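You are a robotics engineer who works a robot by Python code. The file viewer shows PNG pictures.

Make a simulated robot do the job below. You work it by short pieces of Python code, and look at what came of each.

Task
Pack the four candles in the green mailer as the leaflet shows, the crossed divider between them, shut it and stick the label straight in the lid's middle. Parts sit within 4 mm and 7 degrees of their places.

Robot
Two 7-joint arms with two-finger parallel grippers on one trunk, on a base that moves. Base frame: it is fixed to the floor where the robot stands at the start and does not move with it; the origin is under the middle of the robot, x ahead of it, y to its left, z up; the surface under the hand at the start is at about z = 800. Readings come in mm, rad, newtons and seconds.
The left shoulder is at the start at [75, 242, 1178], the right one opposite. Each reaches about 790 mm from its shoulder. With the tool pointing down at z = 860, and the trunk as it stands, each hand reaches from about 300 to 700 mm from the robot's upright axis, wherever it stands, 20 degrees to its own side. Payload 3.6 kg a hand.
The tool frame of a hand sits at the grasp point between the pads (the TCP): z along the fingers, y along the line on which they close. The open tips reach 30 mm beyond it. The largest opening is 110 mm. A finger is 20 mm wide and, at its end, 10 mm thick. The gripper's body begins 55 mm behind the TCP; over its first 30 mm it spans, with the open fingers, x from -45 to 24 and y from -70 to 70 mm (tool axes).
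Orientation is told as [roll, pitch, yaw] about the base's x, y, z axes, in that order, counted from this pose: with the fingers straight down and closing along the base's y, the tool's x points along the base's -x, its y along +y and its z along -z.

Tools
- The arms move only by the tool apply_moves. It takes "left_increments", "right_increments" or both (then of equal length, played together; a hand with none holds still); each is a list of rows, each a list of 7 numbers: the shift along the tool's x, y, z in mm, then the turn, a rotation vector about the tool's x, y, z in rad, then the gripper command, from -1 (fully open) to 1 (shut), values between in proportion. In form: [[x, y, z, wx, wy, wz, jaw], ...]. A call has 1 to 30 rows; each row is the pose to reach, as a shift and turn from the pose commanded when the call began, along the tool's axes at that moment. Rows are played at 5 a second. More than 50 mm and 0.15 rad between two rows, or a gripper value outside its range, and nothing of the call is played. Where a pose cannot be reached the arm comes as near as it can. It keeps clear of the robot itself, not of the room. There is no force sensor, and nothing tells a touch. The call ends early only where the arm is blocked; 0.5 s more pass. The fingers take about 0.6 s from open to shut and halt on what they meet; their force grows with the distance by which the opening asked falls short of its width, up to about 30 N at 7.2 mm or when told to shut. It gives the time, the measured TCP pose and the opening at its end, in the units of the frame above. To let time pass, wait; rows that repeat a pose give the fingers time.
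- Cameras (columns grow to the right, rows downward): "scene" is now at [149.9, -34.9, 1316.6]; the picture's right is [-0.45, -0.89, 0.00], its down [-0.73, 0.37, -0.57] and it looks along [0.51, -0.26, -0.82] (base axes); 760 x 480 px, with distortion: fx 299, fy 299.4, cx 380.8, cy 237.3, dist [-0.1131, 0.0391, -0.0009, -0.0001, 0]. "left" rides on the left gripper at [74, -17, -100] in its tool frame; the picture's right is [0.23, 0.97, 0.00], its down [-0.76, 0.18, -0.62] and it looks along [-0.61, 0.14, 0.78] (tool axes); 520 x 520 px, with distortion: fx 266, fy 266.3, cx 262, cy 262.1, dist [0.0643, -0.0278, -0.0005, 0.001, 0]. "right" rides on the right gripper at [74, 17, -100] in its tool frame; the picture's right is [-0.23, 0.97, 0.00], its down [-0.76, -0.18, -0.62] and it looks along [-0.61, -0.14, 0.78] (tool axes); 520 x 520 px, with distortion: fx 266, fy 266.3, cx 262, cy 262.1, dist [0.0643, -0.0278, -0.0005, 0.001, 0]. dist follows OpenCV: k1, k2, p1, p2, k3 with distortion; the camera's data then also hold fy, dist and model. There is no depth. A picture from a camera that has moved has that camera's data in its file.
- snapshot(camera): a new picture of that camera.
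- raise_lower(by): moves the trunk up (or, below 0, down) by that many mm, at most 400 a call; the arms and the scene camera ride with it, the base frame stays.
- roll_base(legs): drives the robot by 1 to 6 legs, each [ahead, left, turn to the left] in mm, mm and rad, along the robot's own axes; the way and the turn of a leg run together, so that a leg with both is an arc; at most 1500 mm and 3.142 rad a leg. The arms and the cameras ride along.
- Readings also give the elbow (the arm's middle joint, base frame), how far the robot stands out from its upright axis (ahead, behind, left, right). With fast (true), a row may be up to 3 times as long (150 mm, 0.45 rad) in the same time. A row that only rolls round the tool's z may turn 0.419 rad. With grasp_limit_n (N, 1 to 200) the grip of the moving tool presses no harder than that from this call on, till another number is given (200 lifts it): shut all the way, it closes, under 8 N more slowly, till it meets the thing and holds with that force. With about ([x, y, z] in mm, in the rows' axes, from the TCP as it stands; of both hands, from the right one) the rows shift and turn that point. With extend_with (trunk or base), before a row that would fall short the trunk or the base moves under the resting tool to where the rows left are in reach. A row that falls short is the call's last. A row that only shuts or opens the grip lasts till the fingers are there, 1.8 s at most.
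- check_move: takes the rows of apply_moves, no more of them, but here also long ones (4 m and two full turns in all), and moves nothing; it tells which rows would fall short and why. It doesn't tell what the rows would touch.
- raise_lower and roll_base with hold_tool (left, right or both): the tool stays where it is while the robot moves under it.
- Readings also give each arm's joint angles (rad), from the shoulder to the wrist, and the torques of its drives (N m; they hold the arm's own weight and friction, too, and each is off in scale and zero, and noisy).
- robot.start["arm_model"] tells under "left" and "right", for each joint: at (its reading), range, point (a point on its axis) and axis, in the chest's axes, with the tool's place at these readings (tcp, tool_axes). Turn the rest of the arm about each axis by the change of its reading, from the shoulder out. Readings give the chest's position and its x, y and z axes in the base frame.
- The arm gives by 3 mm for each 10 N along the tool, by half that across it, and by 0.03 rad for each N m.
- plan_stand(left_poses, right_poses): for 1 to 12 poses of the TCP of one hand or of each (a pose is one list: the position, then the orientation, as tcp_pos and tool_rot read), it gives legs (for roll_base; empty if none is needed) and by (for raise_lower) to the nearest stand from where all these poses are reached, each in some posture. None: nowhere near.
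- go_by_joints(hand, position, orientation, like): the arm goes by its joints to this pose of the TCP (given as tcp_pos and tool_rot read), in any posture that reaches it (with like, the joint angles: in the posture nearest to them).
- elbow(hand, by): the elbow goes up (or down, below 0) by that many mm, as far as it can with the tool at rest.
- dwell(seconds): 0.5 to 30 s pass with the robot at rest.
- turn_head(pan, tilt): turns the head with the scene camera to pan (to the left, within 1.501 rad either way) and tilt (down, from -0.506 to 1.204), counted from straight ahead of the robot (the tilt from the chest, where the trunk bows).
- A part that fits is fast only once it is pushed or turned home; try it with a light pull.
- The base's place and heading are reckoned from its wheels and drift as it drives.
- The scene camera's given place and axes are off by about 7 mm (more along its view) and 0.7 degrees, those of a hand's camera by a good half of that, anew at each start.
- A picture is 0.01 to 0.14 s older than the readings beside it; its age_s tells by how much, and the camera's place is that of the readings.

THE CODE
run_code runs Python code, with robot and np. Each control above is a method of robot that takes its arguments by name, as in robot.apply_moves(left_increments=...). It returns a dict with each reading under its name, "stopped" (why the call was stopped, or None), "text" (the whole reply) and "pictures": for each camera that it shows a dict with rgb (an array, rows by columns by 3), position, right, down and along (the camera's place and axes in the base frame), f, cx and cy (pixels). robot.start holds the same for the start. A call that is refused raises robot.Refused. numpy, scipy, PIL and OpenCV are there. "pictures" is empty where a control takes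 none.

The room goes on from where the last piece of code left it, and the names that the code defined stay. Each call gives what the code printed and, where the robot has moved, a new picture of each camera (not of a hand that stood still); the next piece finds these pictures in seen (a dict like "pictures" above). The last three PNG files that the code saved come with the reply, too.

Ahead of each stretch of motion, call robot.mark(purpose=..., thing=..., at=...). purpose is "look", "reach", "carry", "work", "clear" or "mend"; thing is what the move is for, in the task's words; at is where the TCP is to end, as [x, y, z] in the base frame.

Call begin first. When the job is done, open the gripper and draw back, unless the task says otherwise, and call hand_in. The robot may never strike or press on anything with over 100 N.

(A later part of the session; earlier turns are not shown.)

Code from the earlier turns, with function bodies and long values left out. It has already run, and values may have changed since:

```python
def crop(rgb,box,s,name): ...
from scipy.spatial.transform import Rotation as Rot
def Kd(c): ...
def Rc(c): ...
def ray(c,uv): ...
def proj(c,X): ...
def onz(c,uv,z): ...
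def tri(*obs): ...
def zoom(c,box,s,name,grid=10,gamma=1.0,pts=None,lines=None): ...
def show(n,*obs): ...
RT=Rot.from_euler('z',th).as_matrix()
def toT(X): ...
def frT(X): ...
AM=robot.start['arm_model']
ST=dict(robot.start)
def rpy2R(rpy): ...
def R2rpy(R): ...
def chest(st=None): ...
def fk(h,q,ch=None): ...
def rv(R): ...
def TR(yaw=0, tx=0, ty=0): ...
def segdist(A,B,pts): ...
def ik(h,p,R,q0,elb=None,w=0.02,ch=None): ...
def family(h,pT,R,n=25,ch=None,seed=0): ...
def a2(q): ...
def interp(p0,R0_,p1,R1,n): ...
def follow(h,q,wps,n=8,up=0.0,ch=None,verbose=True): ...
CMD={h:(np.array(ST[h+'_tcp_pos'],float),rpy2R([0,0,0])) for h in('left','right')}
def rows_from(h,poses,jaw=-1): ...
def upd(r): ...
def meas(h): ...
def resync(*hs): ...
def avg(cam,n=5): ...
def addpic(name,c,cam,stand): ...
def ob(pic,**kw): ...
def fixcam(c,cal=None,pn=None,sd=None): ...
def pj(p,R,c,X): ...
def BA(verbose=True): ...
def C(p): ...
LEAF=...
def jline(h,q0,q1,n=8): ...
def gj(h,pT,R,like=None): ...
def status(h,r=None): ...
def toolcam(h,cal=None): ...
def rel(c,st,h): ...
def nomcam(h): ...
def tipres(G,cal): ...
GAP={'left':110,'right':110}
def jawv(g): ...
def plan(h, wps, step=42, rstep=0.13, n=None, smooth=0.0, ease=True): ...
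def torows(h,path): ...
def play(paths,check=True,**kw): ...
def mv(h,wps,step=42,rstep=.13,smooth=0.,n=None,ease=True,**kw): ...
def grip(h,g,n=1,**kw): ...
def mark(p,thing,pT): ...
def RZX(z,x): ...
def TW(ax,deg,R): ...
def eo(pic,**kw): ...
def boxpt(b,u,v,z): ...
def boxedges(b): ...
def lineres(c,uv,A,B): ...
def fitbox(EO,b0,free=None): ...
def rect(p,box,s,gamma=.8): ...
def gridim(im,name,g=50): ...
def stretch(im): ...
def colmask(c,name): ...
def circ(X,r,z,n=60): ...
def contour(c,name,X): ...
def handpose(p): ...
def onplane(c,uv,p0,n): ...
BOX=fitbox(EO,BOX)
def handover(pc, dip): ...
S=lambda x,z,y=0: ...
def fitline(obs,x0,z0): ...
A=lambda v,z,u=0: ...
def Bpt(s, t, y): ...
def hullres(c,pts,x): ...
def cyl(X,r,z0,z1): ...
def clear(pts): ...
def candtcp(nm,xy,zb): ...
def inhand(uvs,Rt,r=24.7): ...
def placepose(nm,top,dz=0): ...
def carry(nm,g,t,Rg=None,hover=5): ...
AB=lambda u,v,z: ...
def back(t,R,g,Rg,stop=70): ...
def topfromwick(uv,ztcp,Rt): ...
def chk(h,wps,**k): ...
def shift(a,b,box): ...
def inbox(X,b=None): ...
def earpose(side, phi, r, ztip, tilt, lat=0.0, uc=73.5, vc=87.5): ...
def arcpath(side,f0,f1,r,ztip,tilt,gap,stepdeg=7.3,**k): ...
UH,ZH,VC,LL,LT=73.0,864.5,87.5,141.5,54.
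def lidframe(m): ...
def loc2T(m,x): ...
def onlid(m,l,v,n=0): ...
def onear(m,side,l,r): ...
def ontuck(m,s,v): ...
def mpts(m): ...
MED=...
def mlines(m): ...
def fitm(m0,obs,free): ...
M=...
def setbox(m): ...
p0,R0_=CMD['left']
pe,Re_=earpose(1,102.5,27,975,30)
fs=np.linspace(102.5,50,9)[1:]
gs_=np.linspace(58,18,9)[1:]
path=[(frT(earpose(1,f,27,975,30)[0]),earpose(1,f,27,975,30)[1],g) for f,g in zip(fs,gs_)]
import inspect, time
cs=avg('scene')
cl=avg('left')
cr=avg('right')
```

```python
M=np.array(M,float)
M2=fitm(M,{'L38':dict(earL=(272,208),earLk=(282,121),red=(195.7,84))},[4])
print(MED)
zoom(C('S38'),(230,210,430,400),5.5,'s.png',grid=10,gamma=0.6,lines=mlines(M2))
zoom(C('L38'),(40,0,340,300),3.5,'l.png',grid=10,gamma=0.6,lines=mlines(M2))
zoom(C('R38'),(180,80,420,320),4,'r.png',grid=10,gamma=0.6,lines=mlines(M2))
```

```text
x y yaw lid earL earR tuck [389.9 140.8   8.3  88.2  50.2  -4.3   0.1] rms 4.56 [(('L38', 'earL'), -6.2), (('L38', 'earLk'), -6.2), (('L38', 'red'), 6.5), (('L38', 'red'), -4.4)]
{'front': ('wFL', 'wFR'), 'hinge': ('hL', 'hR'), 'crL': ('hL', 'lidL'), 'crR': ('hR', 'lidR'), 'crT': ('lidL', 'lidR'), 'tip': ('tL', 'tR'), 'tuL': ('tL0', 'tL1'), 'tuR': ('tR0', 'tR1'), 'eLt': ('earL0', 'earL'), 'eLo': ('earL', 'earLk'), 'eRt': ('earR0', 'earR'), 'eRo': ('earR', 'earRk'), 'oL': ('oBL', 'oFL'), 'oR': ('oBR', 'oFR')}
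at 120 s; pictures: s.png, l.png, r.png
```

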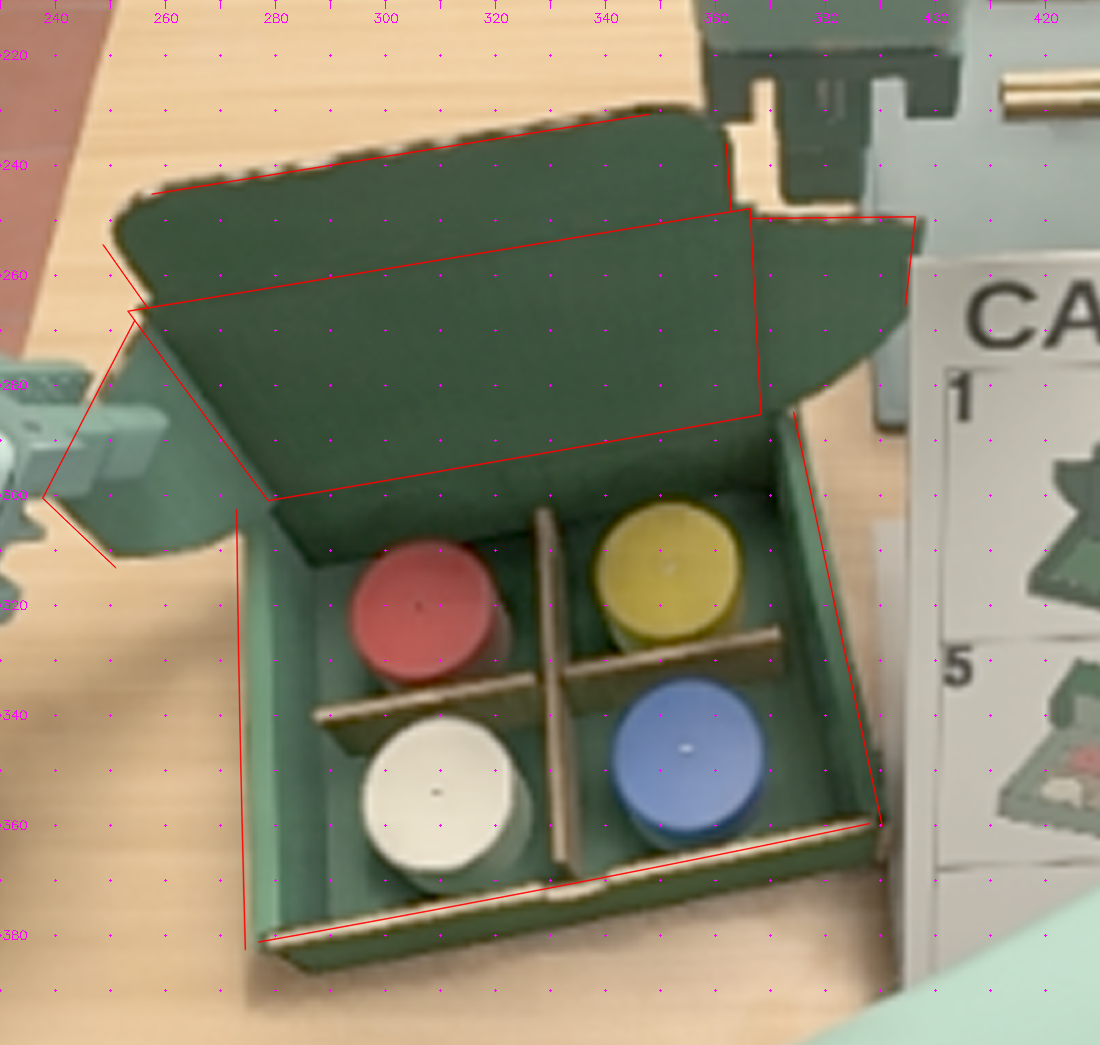

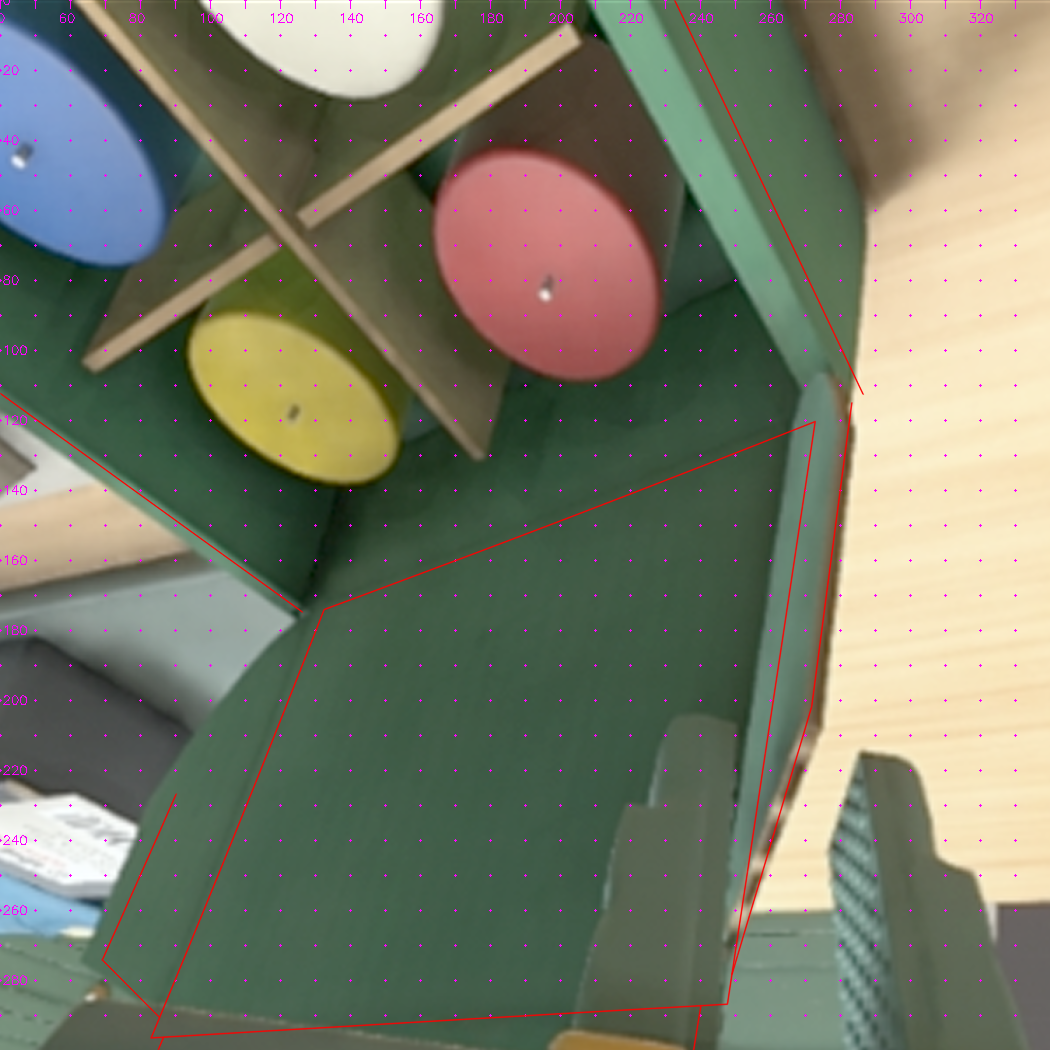

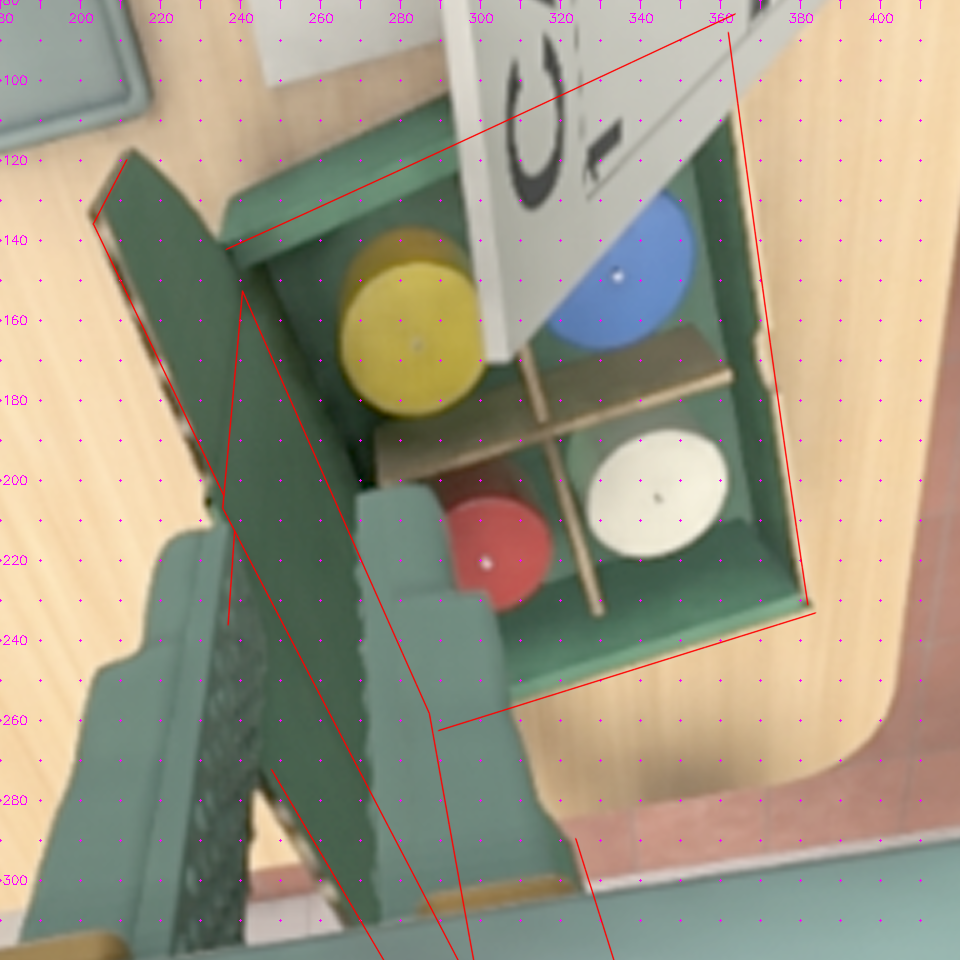

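```python
M=fitm(M2,{'L38':dict(earL=(272,208),earLk=(282,121),red=(195.7,84),yel=(123.5,119),blu=(45.5,46)),
 'S38':dict(whi=(309.3,354),blu=(354.7,346),yel=(351.5,313.3),red=(306,320.3),earR=(397.5,250)),
 'R38':dict(whi=(344.5,204.5),blu=(334.3,148.7),yel=(284.3,166),red=(301.5,220.8),earR=(203,134),earRk=(212.5,117.5))},[0,1,2,3,4,5])
setbox(M)
zoom(C('S38'),(230,210,430,400),5.5,'s.png',grid=10,gamma=0.6,lines=mlines(M))
print({k:toT(v).round(1) for k,v in mpts(M).items()})
print(LEAF.shape, toT(LEAF[0]), toT(LEAF[-1]))
```

```text
x y yaw lid earL earR tuck [389.7 138.2   8.1  89.6  48.5  -1.5   0.1] rms 1.82 [(('L38', 'red'), 3.5), (('L38', 'red'), -3.4), (('L38', 'yel'), 4.1), (('L38', 'blu'), 6.4), (('L38', 'blu'), -2.1), (('R38', 'earR'), -2.7), (('R38', 'earRk'), -2.3)]
{'wFL': array([304.9, 222.8, 860.6]), 'wFR': array([331.7,  33.3, 860.6]), 'fBL': array([447. , 237.4, 803.5]), 'fBR': array([472.3,  58.8, 803.5]), 'whi': array([352.5, 174.8, 846. ]), 'blu': array([362.5,  93.9, 846. ]), 'yel': array([427.1, 100.4, 846. ]), 'red': array([415.6, 186.2, 846. ]), 'earL': array([406.4, 262.9, 978.7]), 'earLk': array([406.8, 263. , 921.2]), 'earR': array([481.8,  11.6, 979. ]), 'earRk': array([482.2,  11.7, 921.5]), 'earL0': array([ 448.6,  234.9, 1000.5]), 'earR0': array([ 473.2,   61.7, 1000.5]), 'hL': array([449.7, 235.1, 864.5]), 'hR': array([474.2,  61.8, 864.5]), 'lidL': array([ 448.6,  234.9, 1006. ]), 'lidR': array([ 473.1,   61.7, 1006. ]), 'tL': array([ 451.5,  210.6, 1060. ]), 'tR': array([ 469.2,   85.9, 1060. ]), 'tL1': array([ 449. ,  229.4, 1041. ]), 'tR1': array([ 472.1,   67.1, 1041. ]), 'tL0': array([ 449.4,  229.5, 1006. ]), 'tR0': array([ 472.4,   67.1, 1006. ]), 'oBL': array([448. , 246.8, 862. ]), 'oBR': array([475.9,  50.1, 862. ]), 'oFL':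 array([302.5, 226.1, 862. ]), 'oFR': array([330.3,  29.5, 862. ])}
(322, 3) [ 260.3 -402.   790. ] [ 420.   25. 1057.]
at 120 s; pictures: s.png
```

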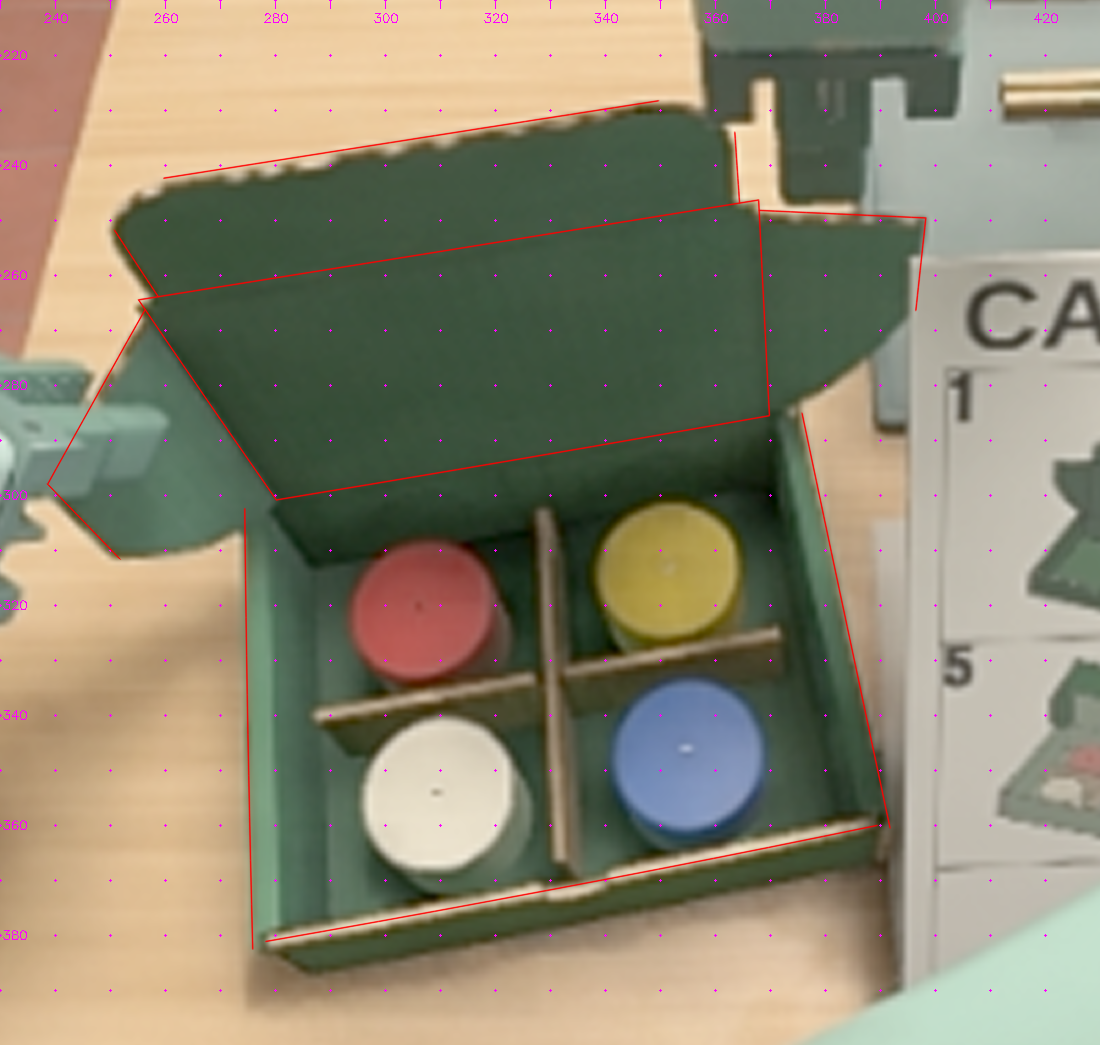

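```python
M[0:2]=[389.8,139.0];M[3]=89.0;setbox(M)
def boxlines(lo,hi,p,R):
    import itertools
    c=[np.array(v,float) for v in itertools.product(*zip(lo,hi))];L=[]
    for i in range(8):
        for j in range(i+1,8):
            if (c[i]!=c[j]).sum()==1: L.append((p+R@c[i],p+R@c[j]))
    return L
def handboxes(h,g):
    s=17 if h=='right' else -17
    return [((-10,g/2,3),(10,g/2+12,30)),((-10,-g/2-12,3),(10,-g/2,30)),((-10,g/2,-55),(10,g/2+15.5,3)),((-10,-g/2-15.5,-55),(10,-g/2,3)),
            ((-45,-70,-85),(24,70,-55)),((-50,-45,-200),(45,45,-85)),((56,s-18,-125),(95,s+18,-85))]
L=[]
for h in('left','right'):
    p,R=meas(h)
    for lo,hi in handboxes(h,GAP[h]): L+=boxlines(lo,hi,p,R)
zoom(C('S38'),(300,60,520,280),5,'s.png',grid=0,gamma=0.7,lines=L)
zoom(C('S38'),(80,210,290,400),5,'l.png',grid=0,gamma=0.7,lines=L)
zoom(C('S38'),(300,60,520,280),5,'r.png',grid=0,gamma=0.7)
for h in('left','right'):
    pts=fk(h,ST[h+'_joint angles'])[2];p,R=meas(h);print(h,[ (R.T@(x-p)).round() for x in pts[3:]],AM[h]['range'])
```

```text
left [array([ 242.,  114., -302.]), array([ 161.,   93., -255.]), array([   1.,   -0., -190.]), array([   1.,   -0., -135.])] [[-1.15192, 2.96706], [-0.40143, 2.56563], [-2.56563, 2.56563], [0.03491, 2.51327], [-2.86234, 2.86234], [-2.86234, 2.86234], [-3.00197, 3.00197]]
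right [array([ 270.,  -98., -210.]), array([ 174.,  -84., -206.]), array([  -2.,    1., -189.]), array([  -2.,    1., -134.])] [[-1.15192, 2.96706], [-0.40143, 2.56563], [-2.56563, 2.56563], [0.03491, 2.51327], [-2.86234, 2.86234], [-2.86234, 2.86234], [-3.00197, 3.00197]]
at 120 s; pictures: s.png, l.png, r.png
```

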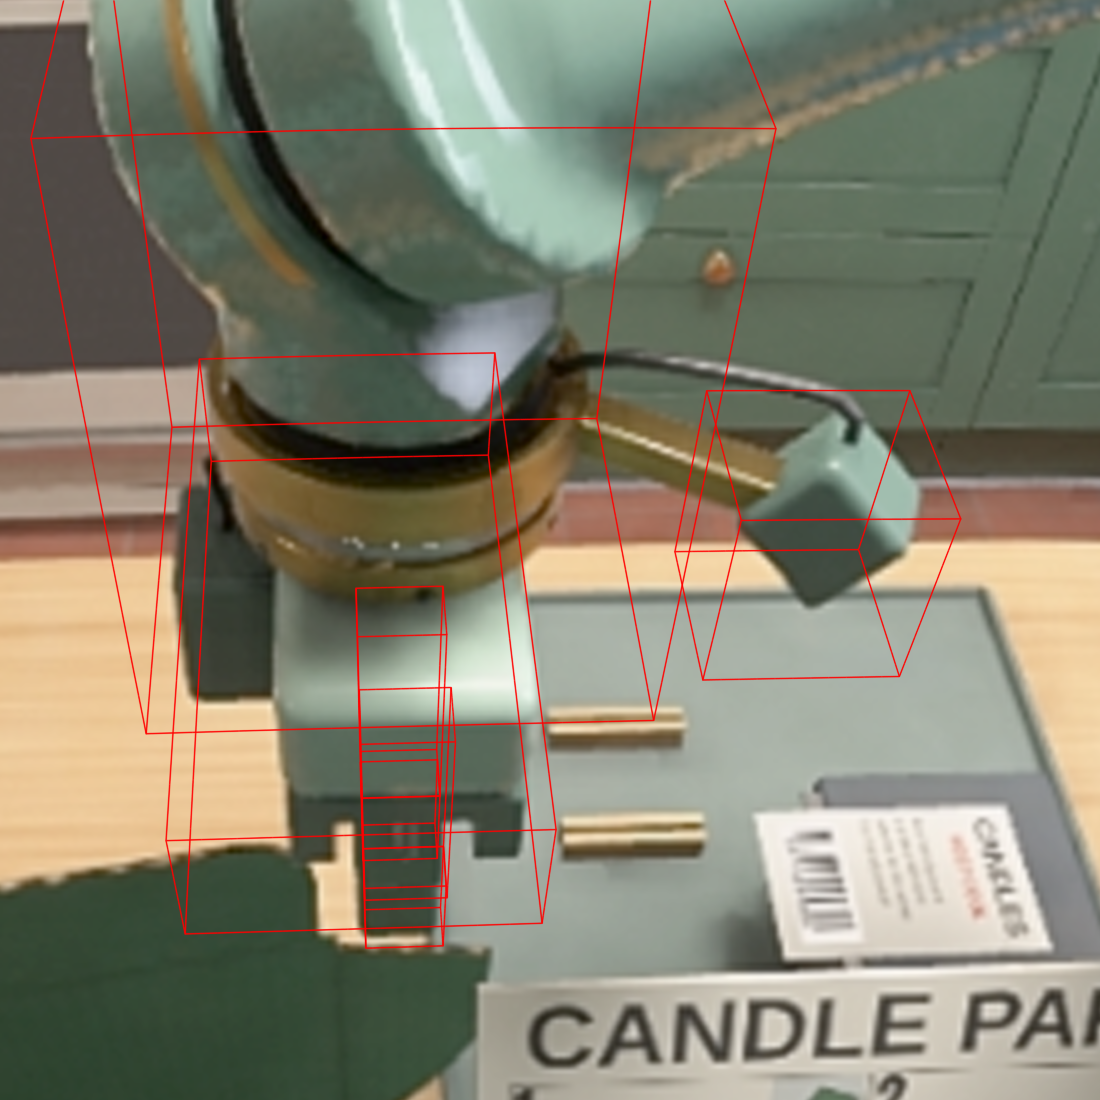

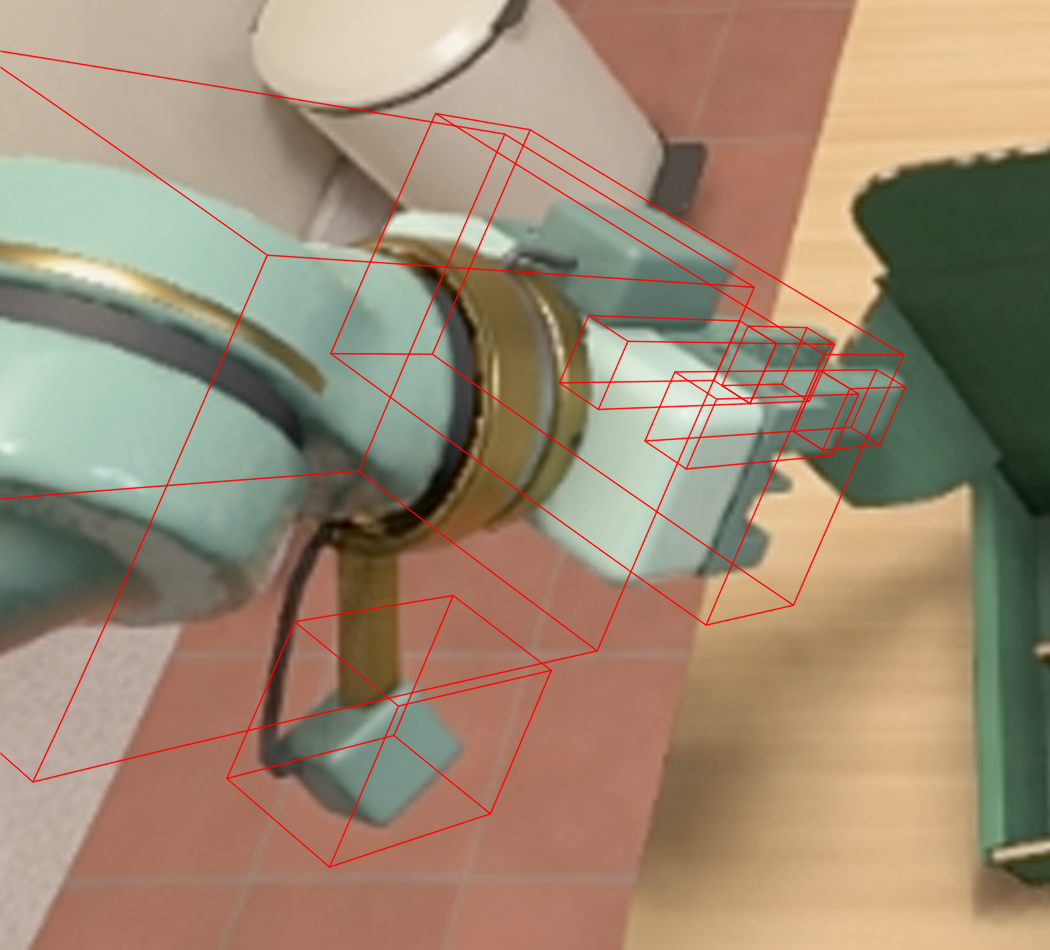

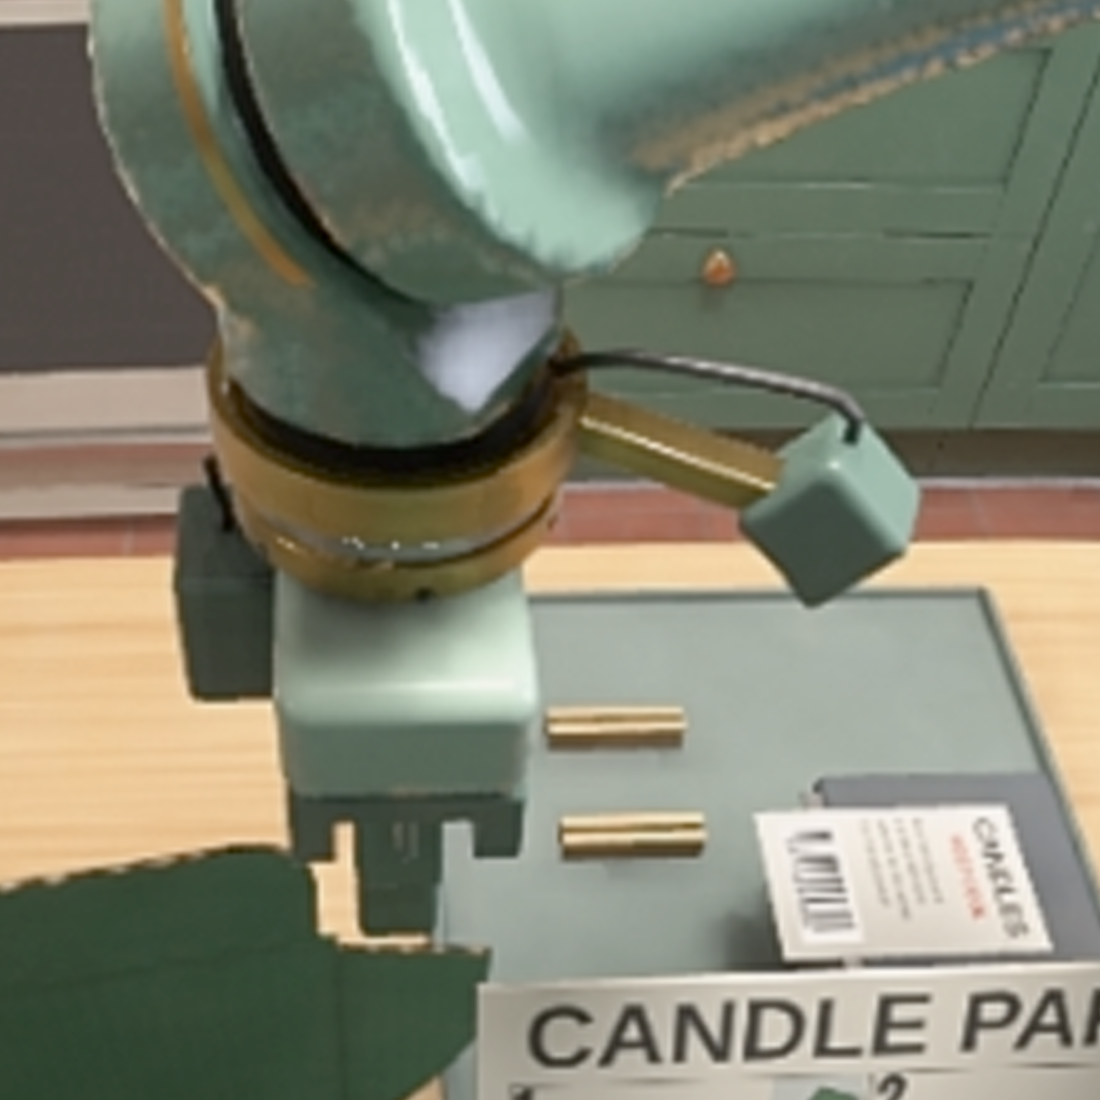

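```python
def handboxes(h,g):
    s=17 if h=='right' else -17
    return dict(tipP=((-10,g/2,14),(10,g/2+11.5,30)),tipN=((-10,-g/2-11.5,14),(10,-g/2,30)),
      fP=((-10,g/2,-55),(10,g/2+15.5,14)),fN=((-10,-g/2-15.5,-55),(10,-g/2,14)),
      body=((-24,-54,-102),(24,54,-55)),motor=((-45,-24,-102),(-23,24,-57)),ring=((-33,-33,-140),(33,33,-100)),cam=((30,s-14,-125),(93,s+14,-86)),wrist=((-48,-48,-235),(48,48,-140)))
def bdist(P,lo,hi):
    lo=np.array(lo,float);hi=np.array(hi,float);d=np.maximum(lo-P,P-hi)
    return np.linalg.norm(np.maximum(d,0),axis=1)+np.minimum(d.max(1),0)
LEAFP=np.array([[265+155*t+dx,y,800+263*t] for t in np.linspace(0,1,40) for y in list(np.arange(26,-60,-8))+list(np.arange(-60,-403,-20)) for dx in (-3,3)])
def earw(l): # ear outline
    return np.where(l<57,50.8*np.sqrt(np.clip(1-((57-l)/57)**2,0,1)),np.where(l<114.5,50.8,50.8*(136-l)/21.5))
def clouds(m):
    o={}
    o['lid']=[onlid(m,l,v) for l in np.linspace(0,LL,24) for v in np.linspace(-VC,VC,36)]
    o['tuck']=[ontuck(m,s,v*(82 if s<=35 else 63+np.sqrt(max(19**2-(s-35)**2,0)))) for s in np.linspace(3,LT,14) for v in np.linspace(-1,1,34)]
    for sd,n in((1,'earL'),(-1,'earR')):
        o[n]=[onear(m,sd,l,r*float(earw(l))) for l in list(np.linspace(3,114.5,24))+[120,125,130,135] for r in np.linspace(.1,1,10)]
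    o['walls']=[(u,v,861) for u in np.linspace(-73.5,73.5,30) for v in(-99.3,-90.3,90.3,99.3)]+[(u,v,861) for u in(-73.5,-70.7) for v in np.linspace(-99,99,40)]
    a=np.radians(m[2]);Rz=np.array([[np.cos(a),-np.sin(a),0],[np.sin(a),np.cos(a),0],[0,0,1]])
    o={k:np.array(v,float)@Rz.T+[m[0],m[1],0] for k,v in o.items()};o['leaf']=LEAFP;return o
def hclear(h,pT,R,g,cl,skip=()):
    Rt=RT.T@R;out={}
    for k,P in cl.items():
        if k in skip: continue
        Q=(P-pT)@Rt;d={b:bdist(Q,*x).min() for b,x in handboxes(h,g).items()};b=min(d,key=d.get);out[k]=(round(float(d[b]),1),b)
    return out
def RB(m): return Rot.from_euler('z',m[2],degrees=True).as_matrix()
def toolpose(m,tip,z,x):
    # tip, z, x in the box's axes -> TCP in table axes, R in base axes
    R=RB(m)@RZX(z,x);return np.array(loc2T(m,tip))-30*R[:,2],RT@R
def earpinch(m,side,r=27,l=110.5,tilt=20,flip=False):
    tip=onear(m,side,l,r);er=onear(m,side,l,r+1)-tip;el=lidframe(m)[1];t=np.radians(tilt)
    z=-el*np.cos(t)-er*np.sin(t);return toolpose(m,tip,z,-er if flip else er)
def mset(m,**k):
    m=np.array(m,float)
    for n,v in k.items(): m[['x','y','yaw','lid','eL','eR','tk'].index(n)]=v
    return m
print(earpinch(mset(M,lid=90,eL=50),1,tilt=30),earpose(1,50,27,975,30))
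for xyp in [(389.8,139,8),(405,170,8),(414.7,181,8),(400,196,8),(408,190,12),(410,185,16)]:
  for tilt in(10,20):
    res=[]
    for f in(0,20,40,60,80,100,110):
        m=mset(M,x=xyp[0],y=xyp[1],yaw=xyp[2],eR=f);p,R=earpinch(m,-1,tilt=tilt,flip=True);c=hclear('right',p,R,3,clouds(m))
        res.append((c['leaf'][0],c['tuck'][0]))
    print(xyp,round(np.hypot(xyp[0]-377.5,xyp[1]-156.4)),tilt,res)
```

```text
(array([ 414.2,  258.1, 1001. ]), array([[-0.5,  0.8,  0.3],
       [ 0.7,  0.6, -0.4],
       [-0.5,  0. , -0.9]])) (array([ 414.6,  258.2, 1001. ]), array([[-0.5,  0.8,  0.3],
       [ 0.7,  0.6, -0.4],
       [-0.5,  0. , -0.9]]))
(389.8, 139, 8) 21 10 [(-1.6, 28.0), (-7.4, 27.6), (-9.2, 26.6), (-8.9, 25.0), (-7.8, 21.4), (-7.1, 9.0), (-5.8, 2.7)]
(389.8, 139, 8) 21 20 [(-0.5, 32.2), (-13.4, 31.9), (-13.1, 31.0), (-13.2, 29.6), (-13.4, 27.9), (-7.4, 23.8), (-4.9, 13.3)]
(405, 170, 8) 31 10 [(17.7, 28.0), (11.4, 27.6), (1.8, 26.6), (2.5, 25.0), (13.3, 21.4), (15.2, 9.0), (24.7, 2.7)]
(405, 170, 8) 31 20 [(17.7, 32.2), (-6.0, 31.9), (-9.7, 31.0), (-10.9, 29.6), (-4.1, 27.9), (15.2, 23.8), (24.7, 13.3)]
(414.7, 181, 8) 45 10 [(28.9, 28.0), (23.9, 27.6), (16.0, 26.6), (16.6, 25.0), (25.7, 21.4), (26.7, 9.0), (37.4, 2.7)]
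(414.7, 181, 8) 45 20 [(28.9, 32.2), (6.0, 31.9), (-2.6, 31.0), (-2.0, 29.6), (7.7, 27.9), (26.5, 23.8), (37.4, 13.3)]
(400, 196, 8) 46 10 [(23.4, 28.0), (19.7, 27.6), (20.9, 26.6), (19.8, 25.0), (23.4, 21.4), (41.0, 9.0), (49.1, 2.7)]
(400, 196, 8) 46 20 [(16.4, 32.2), (12.2, 31.9), (2.1, 31.0), (9.3, 29.6), (15.3, 27.9), (41.0, 23.8), (49.1, 13.3)]
(408, 190, 12) 45 10 [(36.0, 28.0), (34.4, 27.6), (26.5, 26.6), (26.2, 25.0), (33.6, 21.4), (37.0, 9.0), (47.9, 2.7)]
(408, 190, 12) 45 20 [(34.9, 32.2), (16.1, 31.9), (7.4, 31.0), (7.1, 29.6), (15.7, 27.9), (36.0, 23.8), (47.9, 13.3)]
(410, 185, 16) 43 10 [(46.9, 28.0), (35.9, 27.6), (30.0, 26.6), (32.8, 25.0), (34.6, 21.4), (37.1, 9.0), (45.4, 2.7)]
(410, 185, 16) 43 20 [(46.8, 32.2), (21.7, 31.9), (13.0, 31.0), (13.4, 29.6), (24.5, 27.9), (31.5, 23.8), (45.3, 13.3)]
at 120 s; pictures: none, as the robot has not moved
```

```python
MT=mset(M,x=408,y=190,yaw=12)
p,R=meas('left');print('ear in left tool frame',[(R.T@(frT(loc2T(M,onear(M,1,l,r)))-p)).round(1) for l,r in((114.5,50.8),(124,27),(110,27),(57,50.8))])
qL=np.array(ST['left_joint angles']);qR=np.array(ST['right_joint angles'])
print('left drag');qL=follow('left',qL,[earpinch(M,1,27,102,30),earpinch(MT,1,27,102,30)])
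print('right')
pg,Rg=earpinch(MT,-1,27,108,12,True);ph=pg-38*toT(Rg[:,2])
qR=follow('right',qR,[((465,50,1105),TR(150)),((490,65,1085),TR(215)),(ph,Rg),(pg,Rg)]+[earpinch(mset(MT,eR=f),-1,27,108,12,True) for f in(25,50,75,105,55)])
def tuckpinch(m,s=27,v=52,tau=60,camdown=True):
    tip=ontuck(m,s,v);es=ontuck(m,s+1,v)-tip;ev=np.array([0,1.,0]);t=np.radians(tau)
    return toolpose(m,tip,-(np.sin(t)*ev+np.cos(t)*es),(np.cos(t)*ev-np.sin(t)*es)*(1 if camdown else -1))
print('left tuck')
M1=mset(MT,eR=55)
for tau in(60,70):
  q=follow('left',qL,[tuckpinch(mset(M1,tk=f),tau=tau) for f in(0,30,60,90,108,55)])
  for f in(0,30,60,90,108):
    m=mset(M1,tk=f);print(f,hclear('left',*tuckpinch(m,tau=tau),3,clouds(m),('leaf','walls','earR')),hclear('right',*earpinch(m,-1,27,108,12,True),3,clouds(m),('leaf','walls','earR','earL')))
```

```text
ear in left tool frame [array([18.6, -1.6, 15.1]), array([-6.8, -2.4, 18.4]), array([ 0.1, -2.3, 30.6]), array([46.8, -1.1, 65.2])]
left drag
  [412.5 258.7 991.9] [ 1.12  0.75 -1.37  2.27  1.31 -1.43  0.9 ] elb [ 162.8  545.8 1135. ] [500, 496, 315, 283, 121] min 315 err 0.0
  [422.5 311.  991.9] [ 1.12  0.86 -1.33  2.22  1.35 -1.34  0.79] elb [ 133.4  562.8 1147.8] [500, 532, 356, 328, 146] min 320 err 0.0
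right
  [ 465   50 1105] [ 1.71  0.73 -1.48  2.25  2.34 -2.01 -0.01] elb [ 542.4 -227.9 1271.8] [209, 249, 242, 190, 185] min 209 err 0.0
  [ 490   65 1085] [ 1.44  0.67 -1.26  2.15  2.34 -2.27 -1.07] elb [ 542.1 -212.1 1209.6] [170, 198, 214, 182, 168] min 170 err 0.0
  [ 504.2   79.  1039. ] [ 0.91  0.59 -0.8   2.14  2.12 -2.44 -2.39] elb [ 494.3 -214.5 1087.5] [69, 84, 121, 147, 131] min 69 err 0.0
  [ 503.    86.8 1001.8] [ 0.78  0.53 -0.76  2.11  1.97 -2.44 -2.48] elb [ 471.4 -207.  1055.3] [36, 56, 89, 121, 98] min 36 err 0.0
  [ 487.8   86.7 1001.6] [ 0.81  0.56 -0.86  2.21  1.86 -2.38 -1.96] elb [ 475.5 -213.4 1061.8] [42, 60, 83, 102, 84] min 36 err 0.0
  [ 474.8   92.9 1001.4] [ 0.9   0.55 -1.02  2.25  1.81 -2.39 -1.39] elb [ 488.8 -203.3 1076.4] [59, 76, 88, 95, 76] min 43 err 0.0
  [ 465.6  104.  1001.3] [ 1.04  0.51 -1.2   2.23  1.84 -2.42 -0.8 ] elb [ 507.8 -179.2 1101.1] [84, 101, 101, 102, 76] min 61 err 0.0
  [ 462.1  120.8 1001.3] [ 1.23  0.42 -1.39  2.13  1.94 -2.4  -0.18] elb [ 526.5 -142.4 1138.3] [117, 127, 118, 124, 77] min 88 err 0.0
  [ 472.6   94.8 1001.3] [ 0.93  0.55 -1.06  2.25  1.81 -2.39 -1.27] elb [ 493.2 -199.8 1081.7] [64, 82, 91, 96, 75] min 64 err 0.0
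left tuck
  [ 460.1  280.8 1048. ] [ 1.    0.73 -1.03  1.75  2.35 -1.29 -0.74] elb [ 153.5  540.3 1116.1] [500, 530, 425, 375, 168] min 368 err 0.0
  [ 439.6  276.4 1042. ] [ 0.73  0.82 -0.86  2.01  2.   -0.98 -1.15] elb [  94.1  541.  1086.1] [500, 539, 412, 363, 164] min 412 err 0.0
  [ 424.8  273.3 1026.3] [ 0.39  0.8  -0.66  2.09  1.87 -0.73 -1.82] elb [  38.   513.6 1044.4] [500, 528, 406, 357, 154] min 406 err 0.0
  [ 419.7  272.2 1005.2] [ 0.09  0.55 -0.4   1.97  2.14 -0.84 -2.72] elb [  4.6 435.5 985.9] [500, 476, 398, 352, 143] min 398 err 0.0
  [421.9 272.7 992.3] [ 0.    0.18 -0.1   1.82  2.22 -1.32 -2.98] elb [ 22.6 333.2 948.8] [424, 396, 387, 350, 137] min 387 err 0.0
  [ 426.7  273.7 1029.5] [ 0.23  0.53 -0.34  2.09  1.81 -1.18 -1.55] elb [ 42.7 447.4 990.3] [495, 476, 407, 358, 156] min 392 err 0.0
0 {'lid': (18.4, 'tipN'), 'tuck': (1.5, 'fP'), 'earL': (36.9, 'tipN')} {'lid': (17.3, 'tipN'), 'tuck': (27.1, 'fN')}
30 {'lid': (18.4, 'tipN'), 'tuck': (1.5, 'fP'), 'earL': (36.0, 'tipN')} {'lid': (17.3, 'tipN'), 'tuck': (13.9, 'body')}
60 {'lid': (18.4, 'tipN'), 'tuck': (1.5, 'tipN'), 'earL': (32.8, 'fN')} {'lid': (17.3, 'tipN'), 'tuck': (7.7, 'fN')}
90 {'lid': (18.3, 'tipN'), 'tuck': (1.5, 'fN'), 'earL': (18.0, 'fN')} {'lid': (17.3, 'tipN'), 'tuck': (5.4, 'fN')}
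108 {'lid': (13.4, 'tipN'), 'tuck': (1.5, 'fN'), 'earL': (8.2, 'fN')} {'lid': (17.3, 'tipN'), 'tuck': (4.3, 'fN')}
  [ 459.7  283.  1043.2] [ 0.88  0.71 -0.94  1.68  2.49 -1.29 -0.91] elb [ 142.   530.9 1092.7] [499, 527, 435, 383, 158] min 371 err 0.0
  [ 441.5  279.1 1037.9] [ 0.64  0.75 -0.76  1.87  2.27 -1.1  -1.38] elb [  94.3  523.2 1062.2] [500, 528, 426, 375, 153] min 426 err 0.0
  [ 428.4  276.3 1024. ] [ 0.37  0.68 -0.55  1.93  2.19 -1.03 -1.98] elb [  52.8  489.3 1021.2] [500, 509, 420, 370, 145] min 420 err 0.0
  [ 423.9  275.4 1005.3] [ 0.18  0.49 -0.36  1.85  2.28 -1.16 -2.64] elb [ 34.8 431.6 981.3] [492, 467, 416, 366, 137] min 416 err 0.0
  [425.9 275.8 993.8] [ 0.14  0.34 -0.25  1.74  2.37 -1.35 -2.98] elb [ 43.1 391.3 963.2] [462, 433, 413, 366, 132] min 413 err 0.0
  [ 430.1  276.7 1026.8] [ 0.38  0.66 -0.53  1.93  2.17 -1.08 -1.84] elb [  58.1  488.1 1020.4] [500, 506, 421, 371, 147] min 415 err 0.0
0 {'lid': (17.8, 'tipN'), 'tuck': (1.5, 'tipP'), 'earL': (33.7, 'fN')} {'lid': (17.3, 'tipN'), 'tuck': (27.1, 'fN')}
30 {'lid': (17.8, 'tipN'), 'tuck': (1.5, 'fP'), 'earL': (32.5, 'fN')} {'lid': (17.3, 'tipN'), 'tuck': (13.9, 'body')}
60 {'lid': (17.8, 'tipN'), 'tuck': (1.5, 'fP'), 'earL': (23.6, 'body')} {'lid': (17.3, 'tipN'), 'tuck': (7.7, 'fN')}
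90 {'lid': (17.7, 'tipN'), 'tuck': (1.5, 'fN'), 'earL': (10.5, 'fN')} {'lid': (17.3, 'tipN'), 'tuck': (5.4, 'fN')}
108 {'lid': (12.9, 'tipN'), 'tuck': (1.5, 'fN'), 'earL': (-2.8, 'fN')} {'lid': (17.3, 'tipN'), 'tuck': (4.3, 'fN')}
at 120 s; pictures: none, as the robot has not moved
```

```python
qL0=qL.copy();qR0=np.array(ST['right_joint angles'])
print('right, camera outside')
for tilt,r,l in((4,32,108),(0,34,106)):
    pg,Rg=earpinch(MT,-1,r,l,tilt);ph=pg-38*toT(Rg[:,2])
    q=follow('right',qR0,[(ph,Rg),(pg,Rg)]+[earpinch(mset(MT,eR=f),-1,r,l,tilt) for f in(25,50,75,90,105,55)])
    for f in(0,20,40,60,80,100,108):
        m=mset(MT,eR=f);print(f,hclear('right',*earpinch(m,-1,r,l,tilt),3,clouds(m),('walls','earR','earL')))
qR1=q
print('left camera up')
p0,R0_=earpinch(MT,1,27,102,30);p1,R1=tuckpinch(M1,camdown=False)
q=follow('left',qL0,[(p0+[-10,25,45],TR(5,-20,-20)),(p0+[10,20,65],TR(55,-35,25))]+[tuckpinch(mset(M1,tk=f),camdown=False) for f in(0,30,60,90,108,55)])
for f in(0,30,60,90,108):
    m=mset(M1,tk=f);print(f,hclear('left',*tuckpinch(m,camdown=False),3,clouds(m),('leaf','earR')))
print('left camera down, tau 45/50')
for tau in(40,50):
  q=follow('left',qL0,[tuckpinch(mset(M1,tk=f),tau=tau) for f in(0,30,60,90,108,55)])
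```

```text
right, camera outside
  [ 503.2   83.2 1040.3] [ 1.63  0.69 -1.63  2.09  2.03 -1.74  0.55] elb [ 544.9 -216.2 1247.5] [195, 227, 196, 152, 129] min 195 err 0.0
  [ 503.2   85.9 1002.4] [ 1.53  0.68 -1.65  2.07  1.91 -1.69  0.52] elb [ 543.8 -212.6 1222.6] [179, 202, 165, 126, 96] min 165 err 0.0
  [ 487.6   85.9 1002.2] [ 1.58  0.66 -1.71  2.13  1.86 -1.66  1.06] elb [ 545.7 -207.  1232.6] [186, 203, 155, 114, 86] min 155 err 0.0
  [ 474.3   92.2 1002. ] [ 1.63  0.61 -1.77  2.16  1.84 -1.64  1.58] elb [ 548.5 -190.5 1243.5] [192, 207, 151, 109, 81] min 151 err 0.0
  [ 464.9  103.6 1001.8] [ 1.68  0.53 -1.83  2.14  1.85 -1.63  2.07] elb [ 550.4 -166.7 1255.9] [200, 212, 154, 114, 79] min 151 err 0.0
  [ 461.9  112.  1001.8] [ 1.71  0.48 -1.85  2.12  1.87 -1.61  2.35] elb [ 550.4 -151.4 1263.8] [204, 216, 158, 120, 79] min 154 err 0.0
  [ 461.2  120.9 1001.8] [ 1.74  0.44 -1.88  2.08  1.89 -1.59  2.61] elb [ 549.5 -136.7 1271.8] [209, 220, 163, 128, 78] min 158 err 0.0
  [ 472.    94.2 1001.9] [ 1.64  0.6  -1.78  2.16  1.84 -1.64  1.68] elb [ 549.1 -186.1 1246.1] [194, 208, 151, 110, 80] min 151 err 0.0
0 {'lid': (22.2, 'tipP'), 'tuck': (8.8, 'motor'), 'leaf': (37.5, 'body')}
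20 {'lid': (22.2, 'tipP'), 'tuck': (8.3, 'motor'), 'leaf': (27.9, 'cam')}
40 {'lid': (22.2, 'tipP'), 'tuck': (7.0, 'motor'), 'leaf': (17.0, 'cam')}
60 {'lid': (22.2, 'tipP'), 'tuck': (5.9, 'motor'), 'leaf': (27.1, 'cam')}
80 {'lid': (22.2, 'tipP'), 'tuck': (2.2, 'motor'), 'leaf': (38.6, 'body')}
100 {'lid': (19.6, 'tipP'), 'tuck': (1.6, 'motor'), 'leaf': (38.2, 'body')}
108 {'lid': (16.9, 'fP'), 'tuck': (-1.2, 'body'), 'leaf': (45.8, 'body')}
  [ 502.6   85.9 1038.5] [ 1.66  0.64 -1.66  2.06  2.07 -1.8   0.6 ] elb [ 547.8 -199.  1254. ] [199, 231, 197, 154, 127] min 197 err 0.0
  [ 503.2   86.  1000.5] [ 1.56  0.63 -1.68  2.04  1.95 -1.75  0.57] elb [ 546.6 -197.8 1228.2] [183, 205, 166, 128, 94] min 166 err 0.0
  [ 487.6   86.  1000.2] [ 1.61  0.62 -1.75  2.08  1.93 -1.7   1.07] elb [ 548.1 -192.8 1239.3] [190, 208, 159, 119, 86] min 159 err 0.0
  [ 474.3   92.3 1000. ] [ 1.66  0.58 -1.8   2.1   1.93 -1.65  1.54] elb [ 549.6 -180.5 1250.1] [196, 212, 157, 115, 81] min 157 err 0.0
  [465.  103.7 999.9] [ 1.7   0.52 -1.85  2.09  1.93 -1.59  2.  ] elb [ 550.5 -163.3 1261.1] [203, 217, 158, 118, 78] min 157 err 0.0
  [462.  112.  999.9] [ 1.73  0.48 -1.87  2.08  1.93 -1.56  2.26] elb [ 550.3 -152.1 1267.8] [206, 220, 161, 123, 78] min 159 err 0.0
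  [461.3 120.9 999.9] [ 1.75  0.45 -1.9   2.05  1.94 -1.53  2.52] elb [ 549.6 -141.1 1274.5] [210, 224, 165, 129, 78] min 162 err 0.0
  [ 472.1   94.2 1000. ] [ 1.67  0.57 -1.81  2.1   1.93 -1.64  1.64] elb [ 549.9 -177.3 1252.2] [198, 213, 157, 115, 80] min 157 err 0.0
0 {'lid': (24.0, 'fN'), 'tuck': (2.4, 'motor'), 'leaf': (39.3, 'body')}
20 {'lid': (24.0, 'fP'), 'tuck': (1.8, 'motor'), 'leaf': (31.7, 'cam')}
40 {'lid': (24.0, 'fN'), 'tuck': (1.4, 'motor'), 'leaf': (21.8, 'cam')}
60 {'lid': (24.0, 'fN'), 'tuck': (1.2, 'motor'), 'leaf': (29.8, 'cam')}
80 {'lid': (24.0, 'fN'), 'tuck': (0.1, 'motor'), 'leaf': (43.1, 'body')}
100 {'lid': (20.7, 'fP'), 'tuck': (0.1, 'motor'), 'leaf': (39.9, 'body')}
108 {'lid': (17.6, 'fP'), 'tuck': (-4.5, 'body'), 'leaf': (45.9, 'body')}
left camera up
  [ 412.5  336.  1036.9] [ 1.56  0.57 -1.66  2.22  1.79 -2.21  2.14] elb [ 236.3  527.9 1227.6] [498, 472, 289, 283, 133] min 289 err 0.0
  [ 432.5  331.  1056.9] [ 1.75  0.3  -1.89  1.4   2.84 -2.28  2.29] elb [ 295.6  467.  1276.8] [480, 457, 348, 326, 142] min 288 err 28.2
  [ 460.1  280.8 1048. ] [ 1.31  0.81 -1.46  1.75  2.55 -1.03  2.16] elb [ 163.5  561.8 1179. ] [500, 551, 425, 375, 168] min 370 err 0.0
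  [ 439.6  276.4 1042. ] [ 1.12  0.95 -1.36  2.01  2.18 -0.65  1.76] elb [ 109.7  572.8 1156.9] [500, 566, 412, 363, 164] min 412 err 0.0
  [ 424.8  273.3 1026.3] [ 0.73  0.98 -1.12  2.09  2.08 -0.39  1.07] elb [  59.6  558.8 1108.1] [500, 561, 405, 357, 154] min 405 err 0.0
  [ 419.7  272.2 1005.2] [ 0.21  0.72 -0.61  1.97  2.34 -0.62  0.2 ] elb [  11.8  482.4 1017. ] [500, 509, 397, 351, 143] min 397 err 0.0
  [421.9 272.7 992.3] [ 0.11  0.52 -0.45  1.82  2.5  -0.91 -0.19] elb [ 11.4 428.7 981.4] [497, 466, 394, 350, 137] min 394 err 0.0
  [ 426.7  273.7 1029.5] [ 0.8   0.98 -1.16  2.09  2.04 -0.42  1.23] elb [  67.2  563.  1117.3] [500, 564, 407, 358, 156] min 395 err 0.0
0 {'lid': (18.4, 'tipP'), 'tuck': (1.5, 'fN'), 'earL': (36.9, 'tipP'), 'walls': (166.5, 'tipP')}
30 {'lid': (18.4, 'tipP'), 'tuck': (1.5, 'fN'), 'earL': (36.0, 'tipP'), 'walls': (157.6, 'tipP')}
60 {'lid': (18.4, 'tipP'), 'tuck': (1.5, 'tipP'), 'earL': (32.8, 'fP'), 'walls': (127.3, 'body')}
90 {'lid': (18.3, 'tipP'), 'tuck': (1.5, 'fP'), 'earL': (18.0, 'fP'), 'walls': (90.6, 'body')}
108 {'lid': (13.4, 'tipP'), 'tuck': (1.5, 'fP'), 'earL': (8.2, 'fP'), 'walls': (66.1, 'body')}
left camera down, tau 45/50
  [ 461.3  274.2 1056. ] [ 1.22  0.69 -1.18  1.84  2.14 -1.44 -0.35] elb [ 189.1  542.2 1158.3] [499, 516, 396, 350, 158] min 363 err 0.0
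  [ 437.   269.  1048.8] [ 0.95  0.85 -1.06  2.22  1.49 -1.09 -0.48] elb [ 119.7  555.5 1122. ] [500, 533, 376, 332, 155] min 376 err 0.0
  [ 419.4  265.3 1030.2] [ 0.52  0.9  -0.93  2.35  0.72 -0.67 -0.7 ] elb [  43.5  536.8 1072.6] [500, 532, 367, 324, 166] min 367 err 0.0
  [ 413.3  264.  1005.1] [ 0.11  0.76 -0.74  2.16  0.08 -0.02 -1.1 ] elb [ -15.2  477.8 1018.1] [500, 501, 351, 314, 158] min 351 err 0.0
  [415.9 264.6 989.7] [ 0.04  0.62 -0.67  1.94 -0.16  0.43 -1.4 ] elb [-16.8 438.8 991.6] [500, 470, 342, 309, 151] min 342 err 0.0
  [ 421.6  265.8 1033.9] [ 0.57  0.9  -0.93  2.35  0.87 -0.77 -0.68] elb [  54.5  539.6 1076.9] [500, 532, 368, 325, 164] min 344 err 0.0
  [ 460.6  277.8 1052.3] [ 1.11  0.72 -1.11  1.81  2.23 -1.34 -0.54] elb [ 169.4  544.  1137.9] [500, 526, 412, 364, 163] min 365 err 0.0
  [ 438.1  273.1 1045.7] [ 0.84  0.86 -0.97  2.12  1.72 -0.97 -0.82] elb [ 102.4  552.1 1107.1] [500, 541, 396, 349, 160] min 396 err 0.0
  [ 421.8  269.6 1028.4] [ 0.5   0.91 -0.87  2.23  1.27 -0.51 -1.3 ] elb [  38.9  538.1 1074.3] [500, 543, 388, 342, 163] min 388 err 0.0
  [ 416.1  268.4 1005.2] [ 0.62  0.97 -1.29  2.08  0.89  0.29 -1.83] elb [  43.7  548.5 1089.7] [500, 547, 376, 334, 151] min 376 err 0.0
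  [418.6 268.9 990.9] [ 0.62  0.89 -1.36  1.89  0.54  0.66 -1.96] elb [  57.5  535.2 1071.1] [500, 530, 370, 331, 144] min 370 err 0.0
  [ 423.9  270.  1031.9] [ 0.65  0.96 -1.    2.23  1.27 -0.51 -1.15] elb [  54.5  552.9 1097.4] [500, 552, 389, 343, 165] min 372 err 0.0
at 120 s; pictures: none, as the robot has not moved
```

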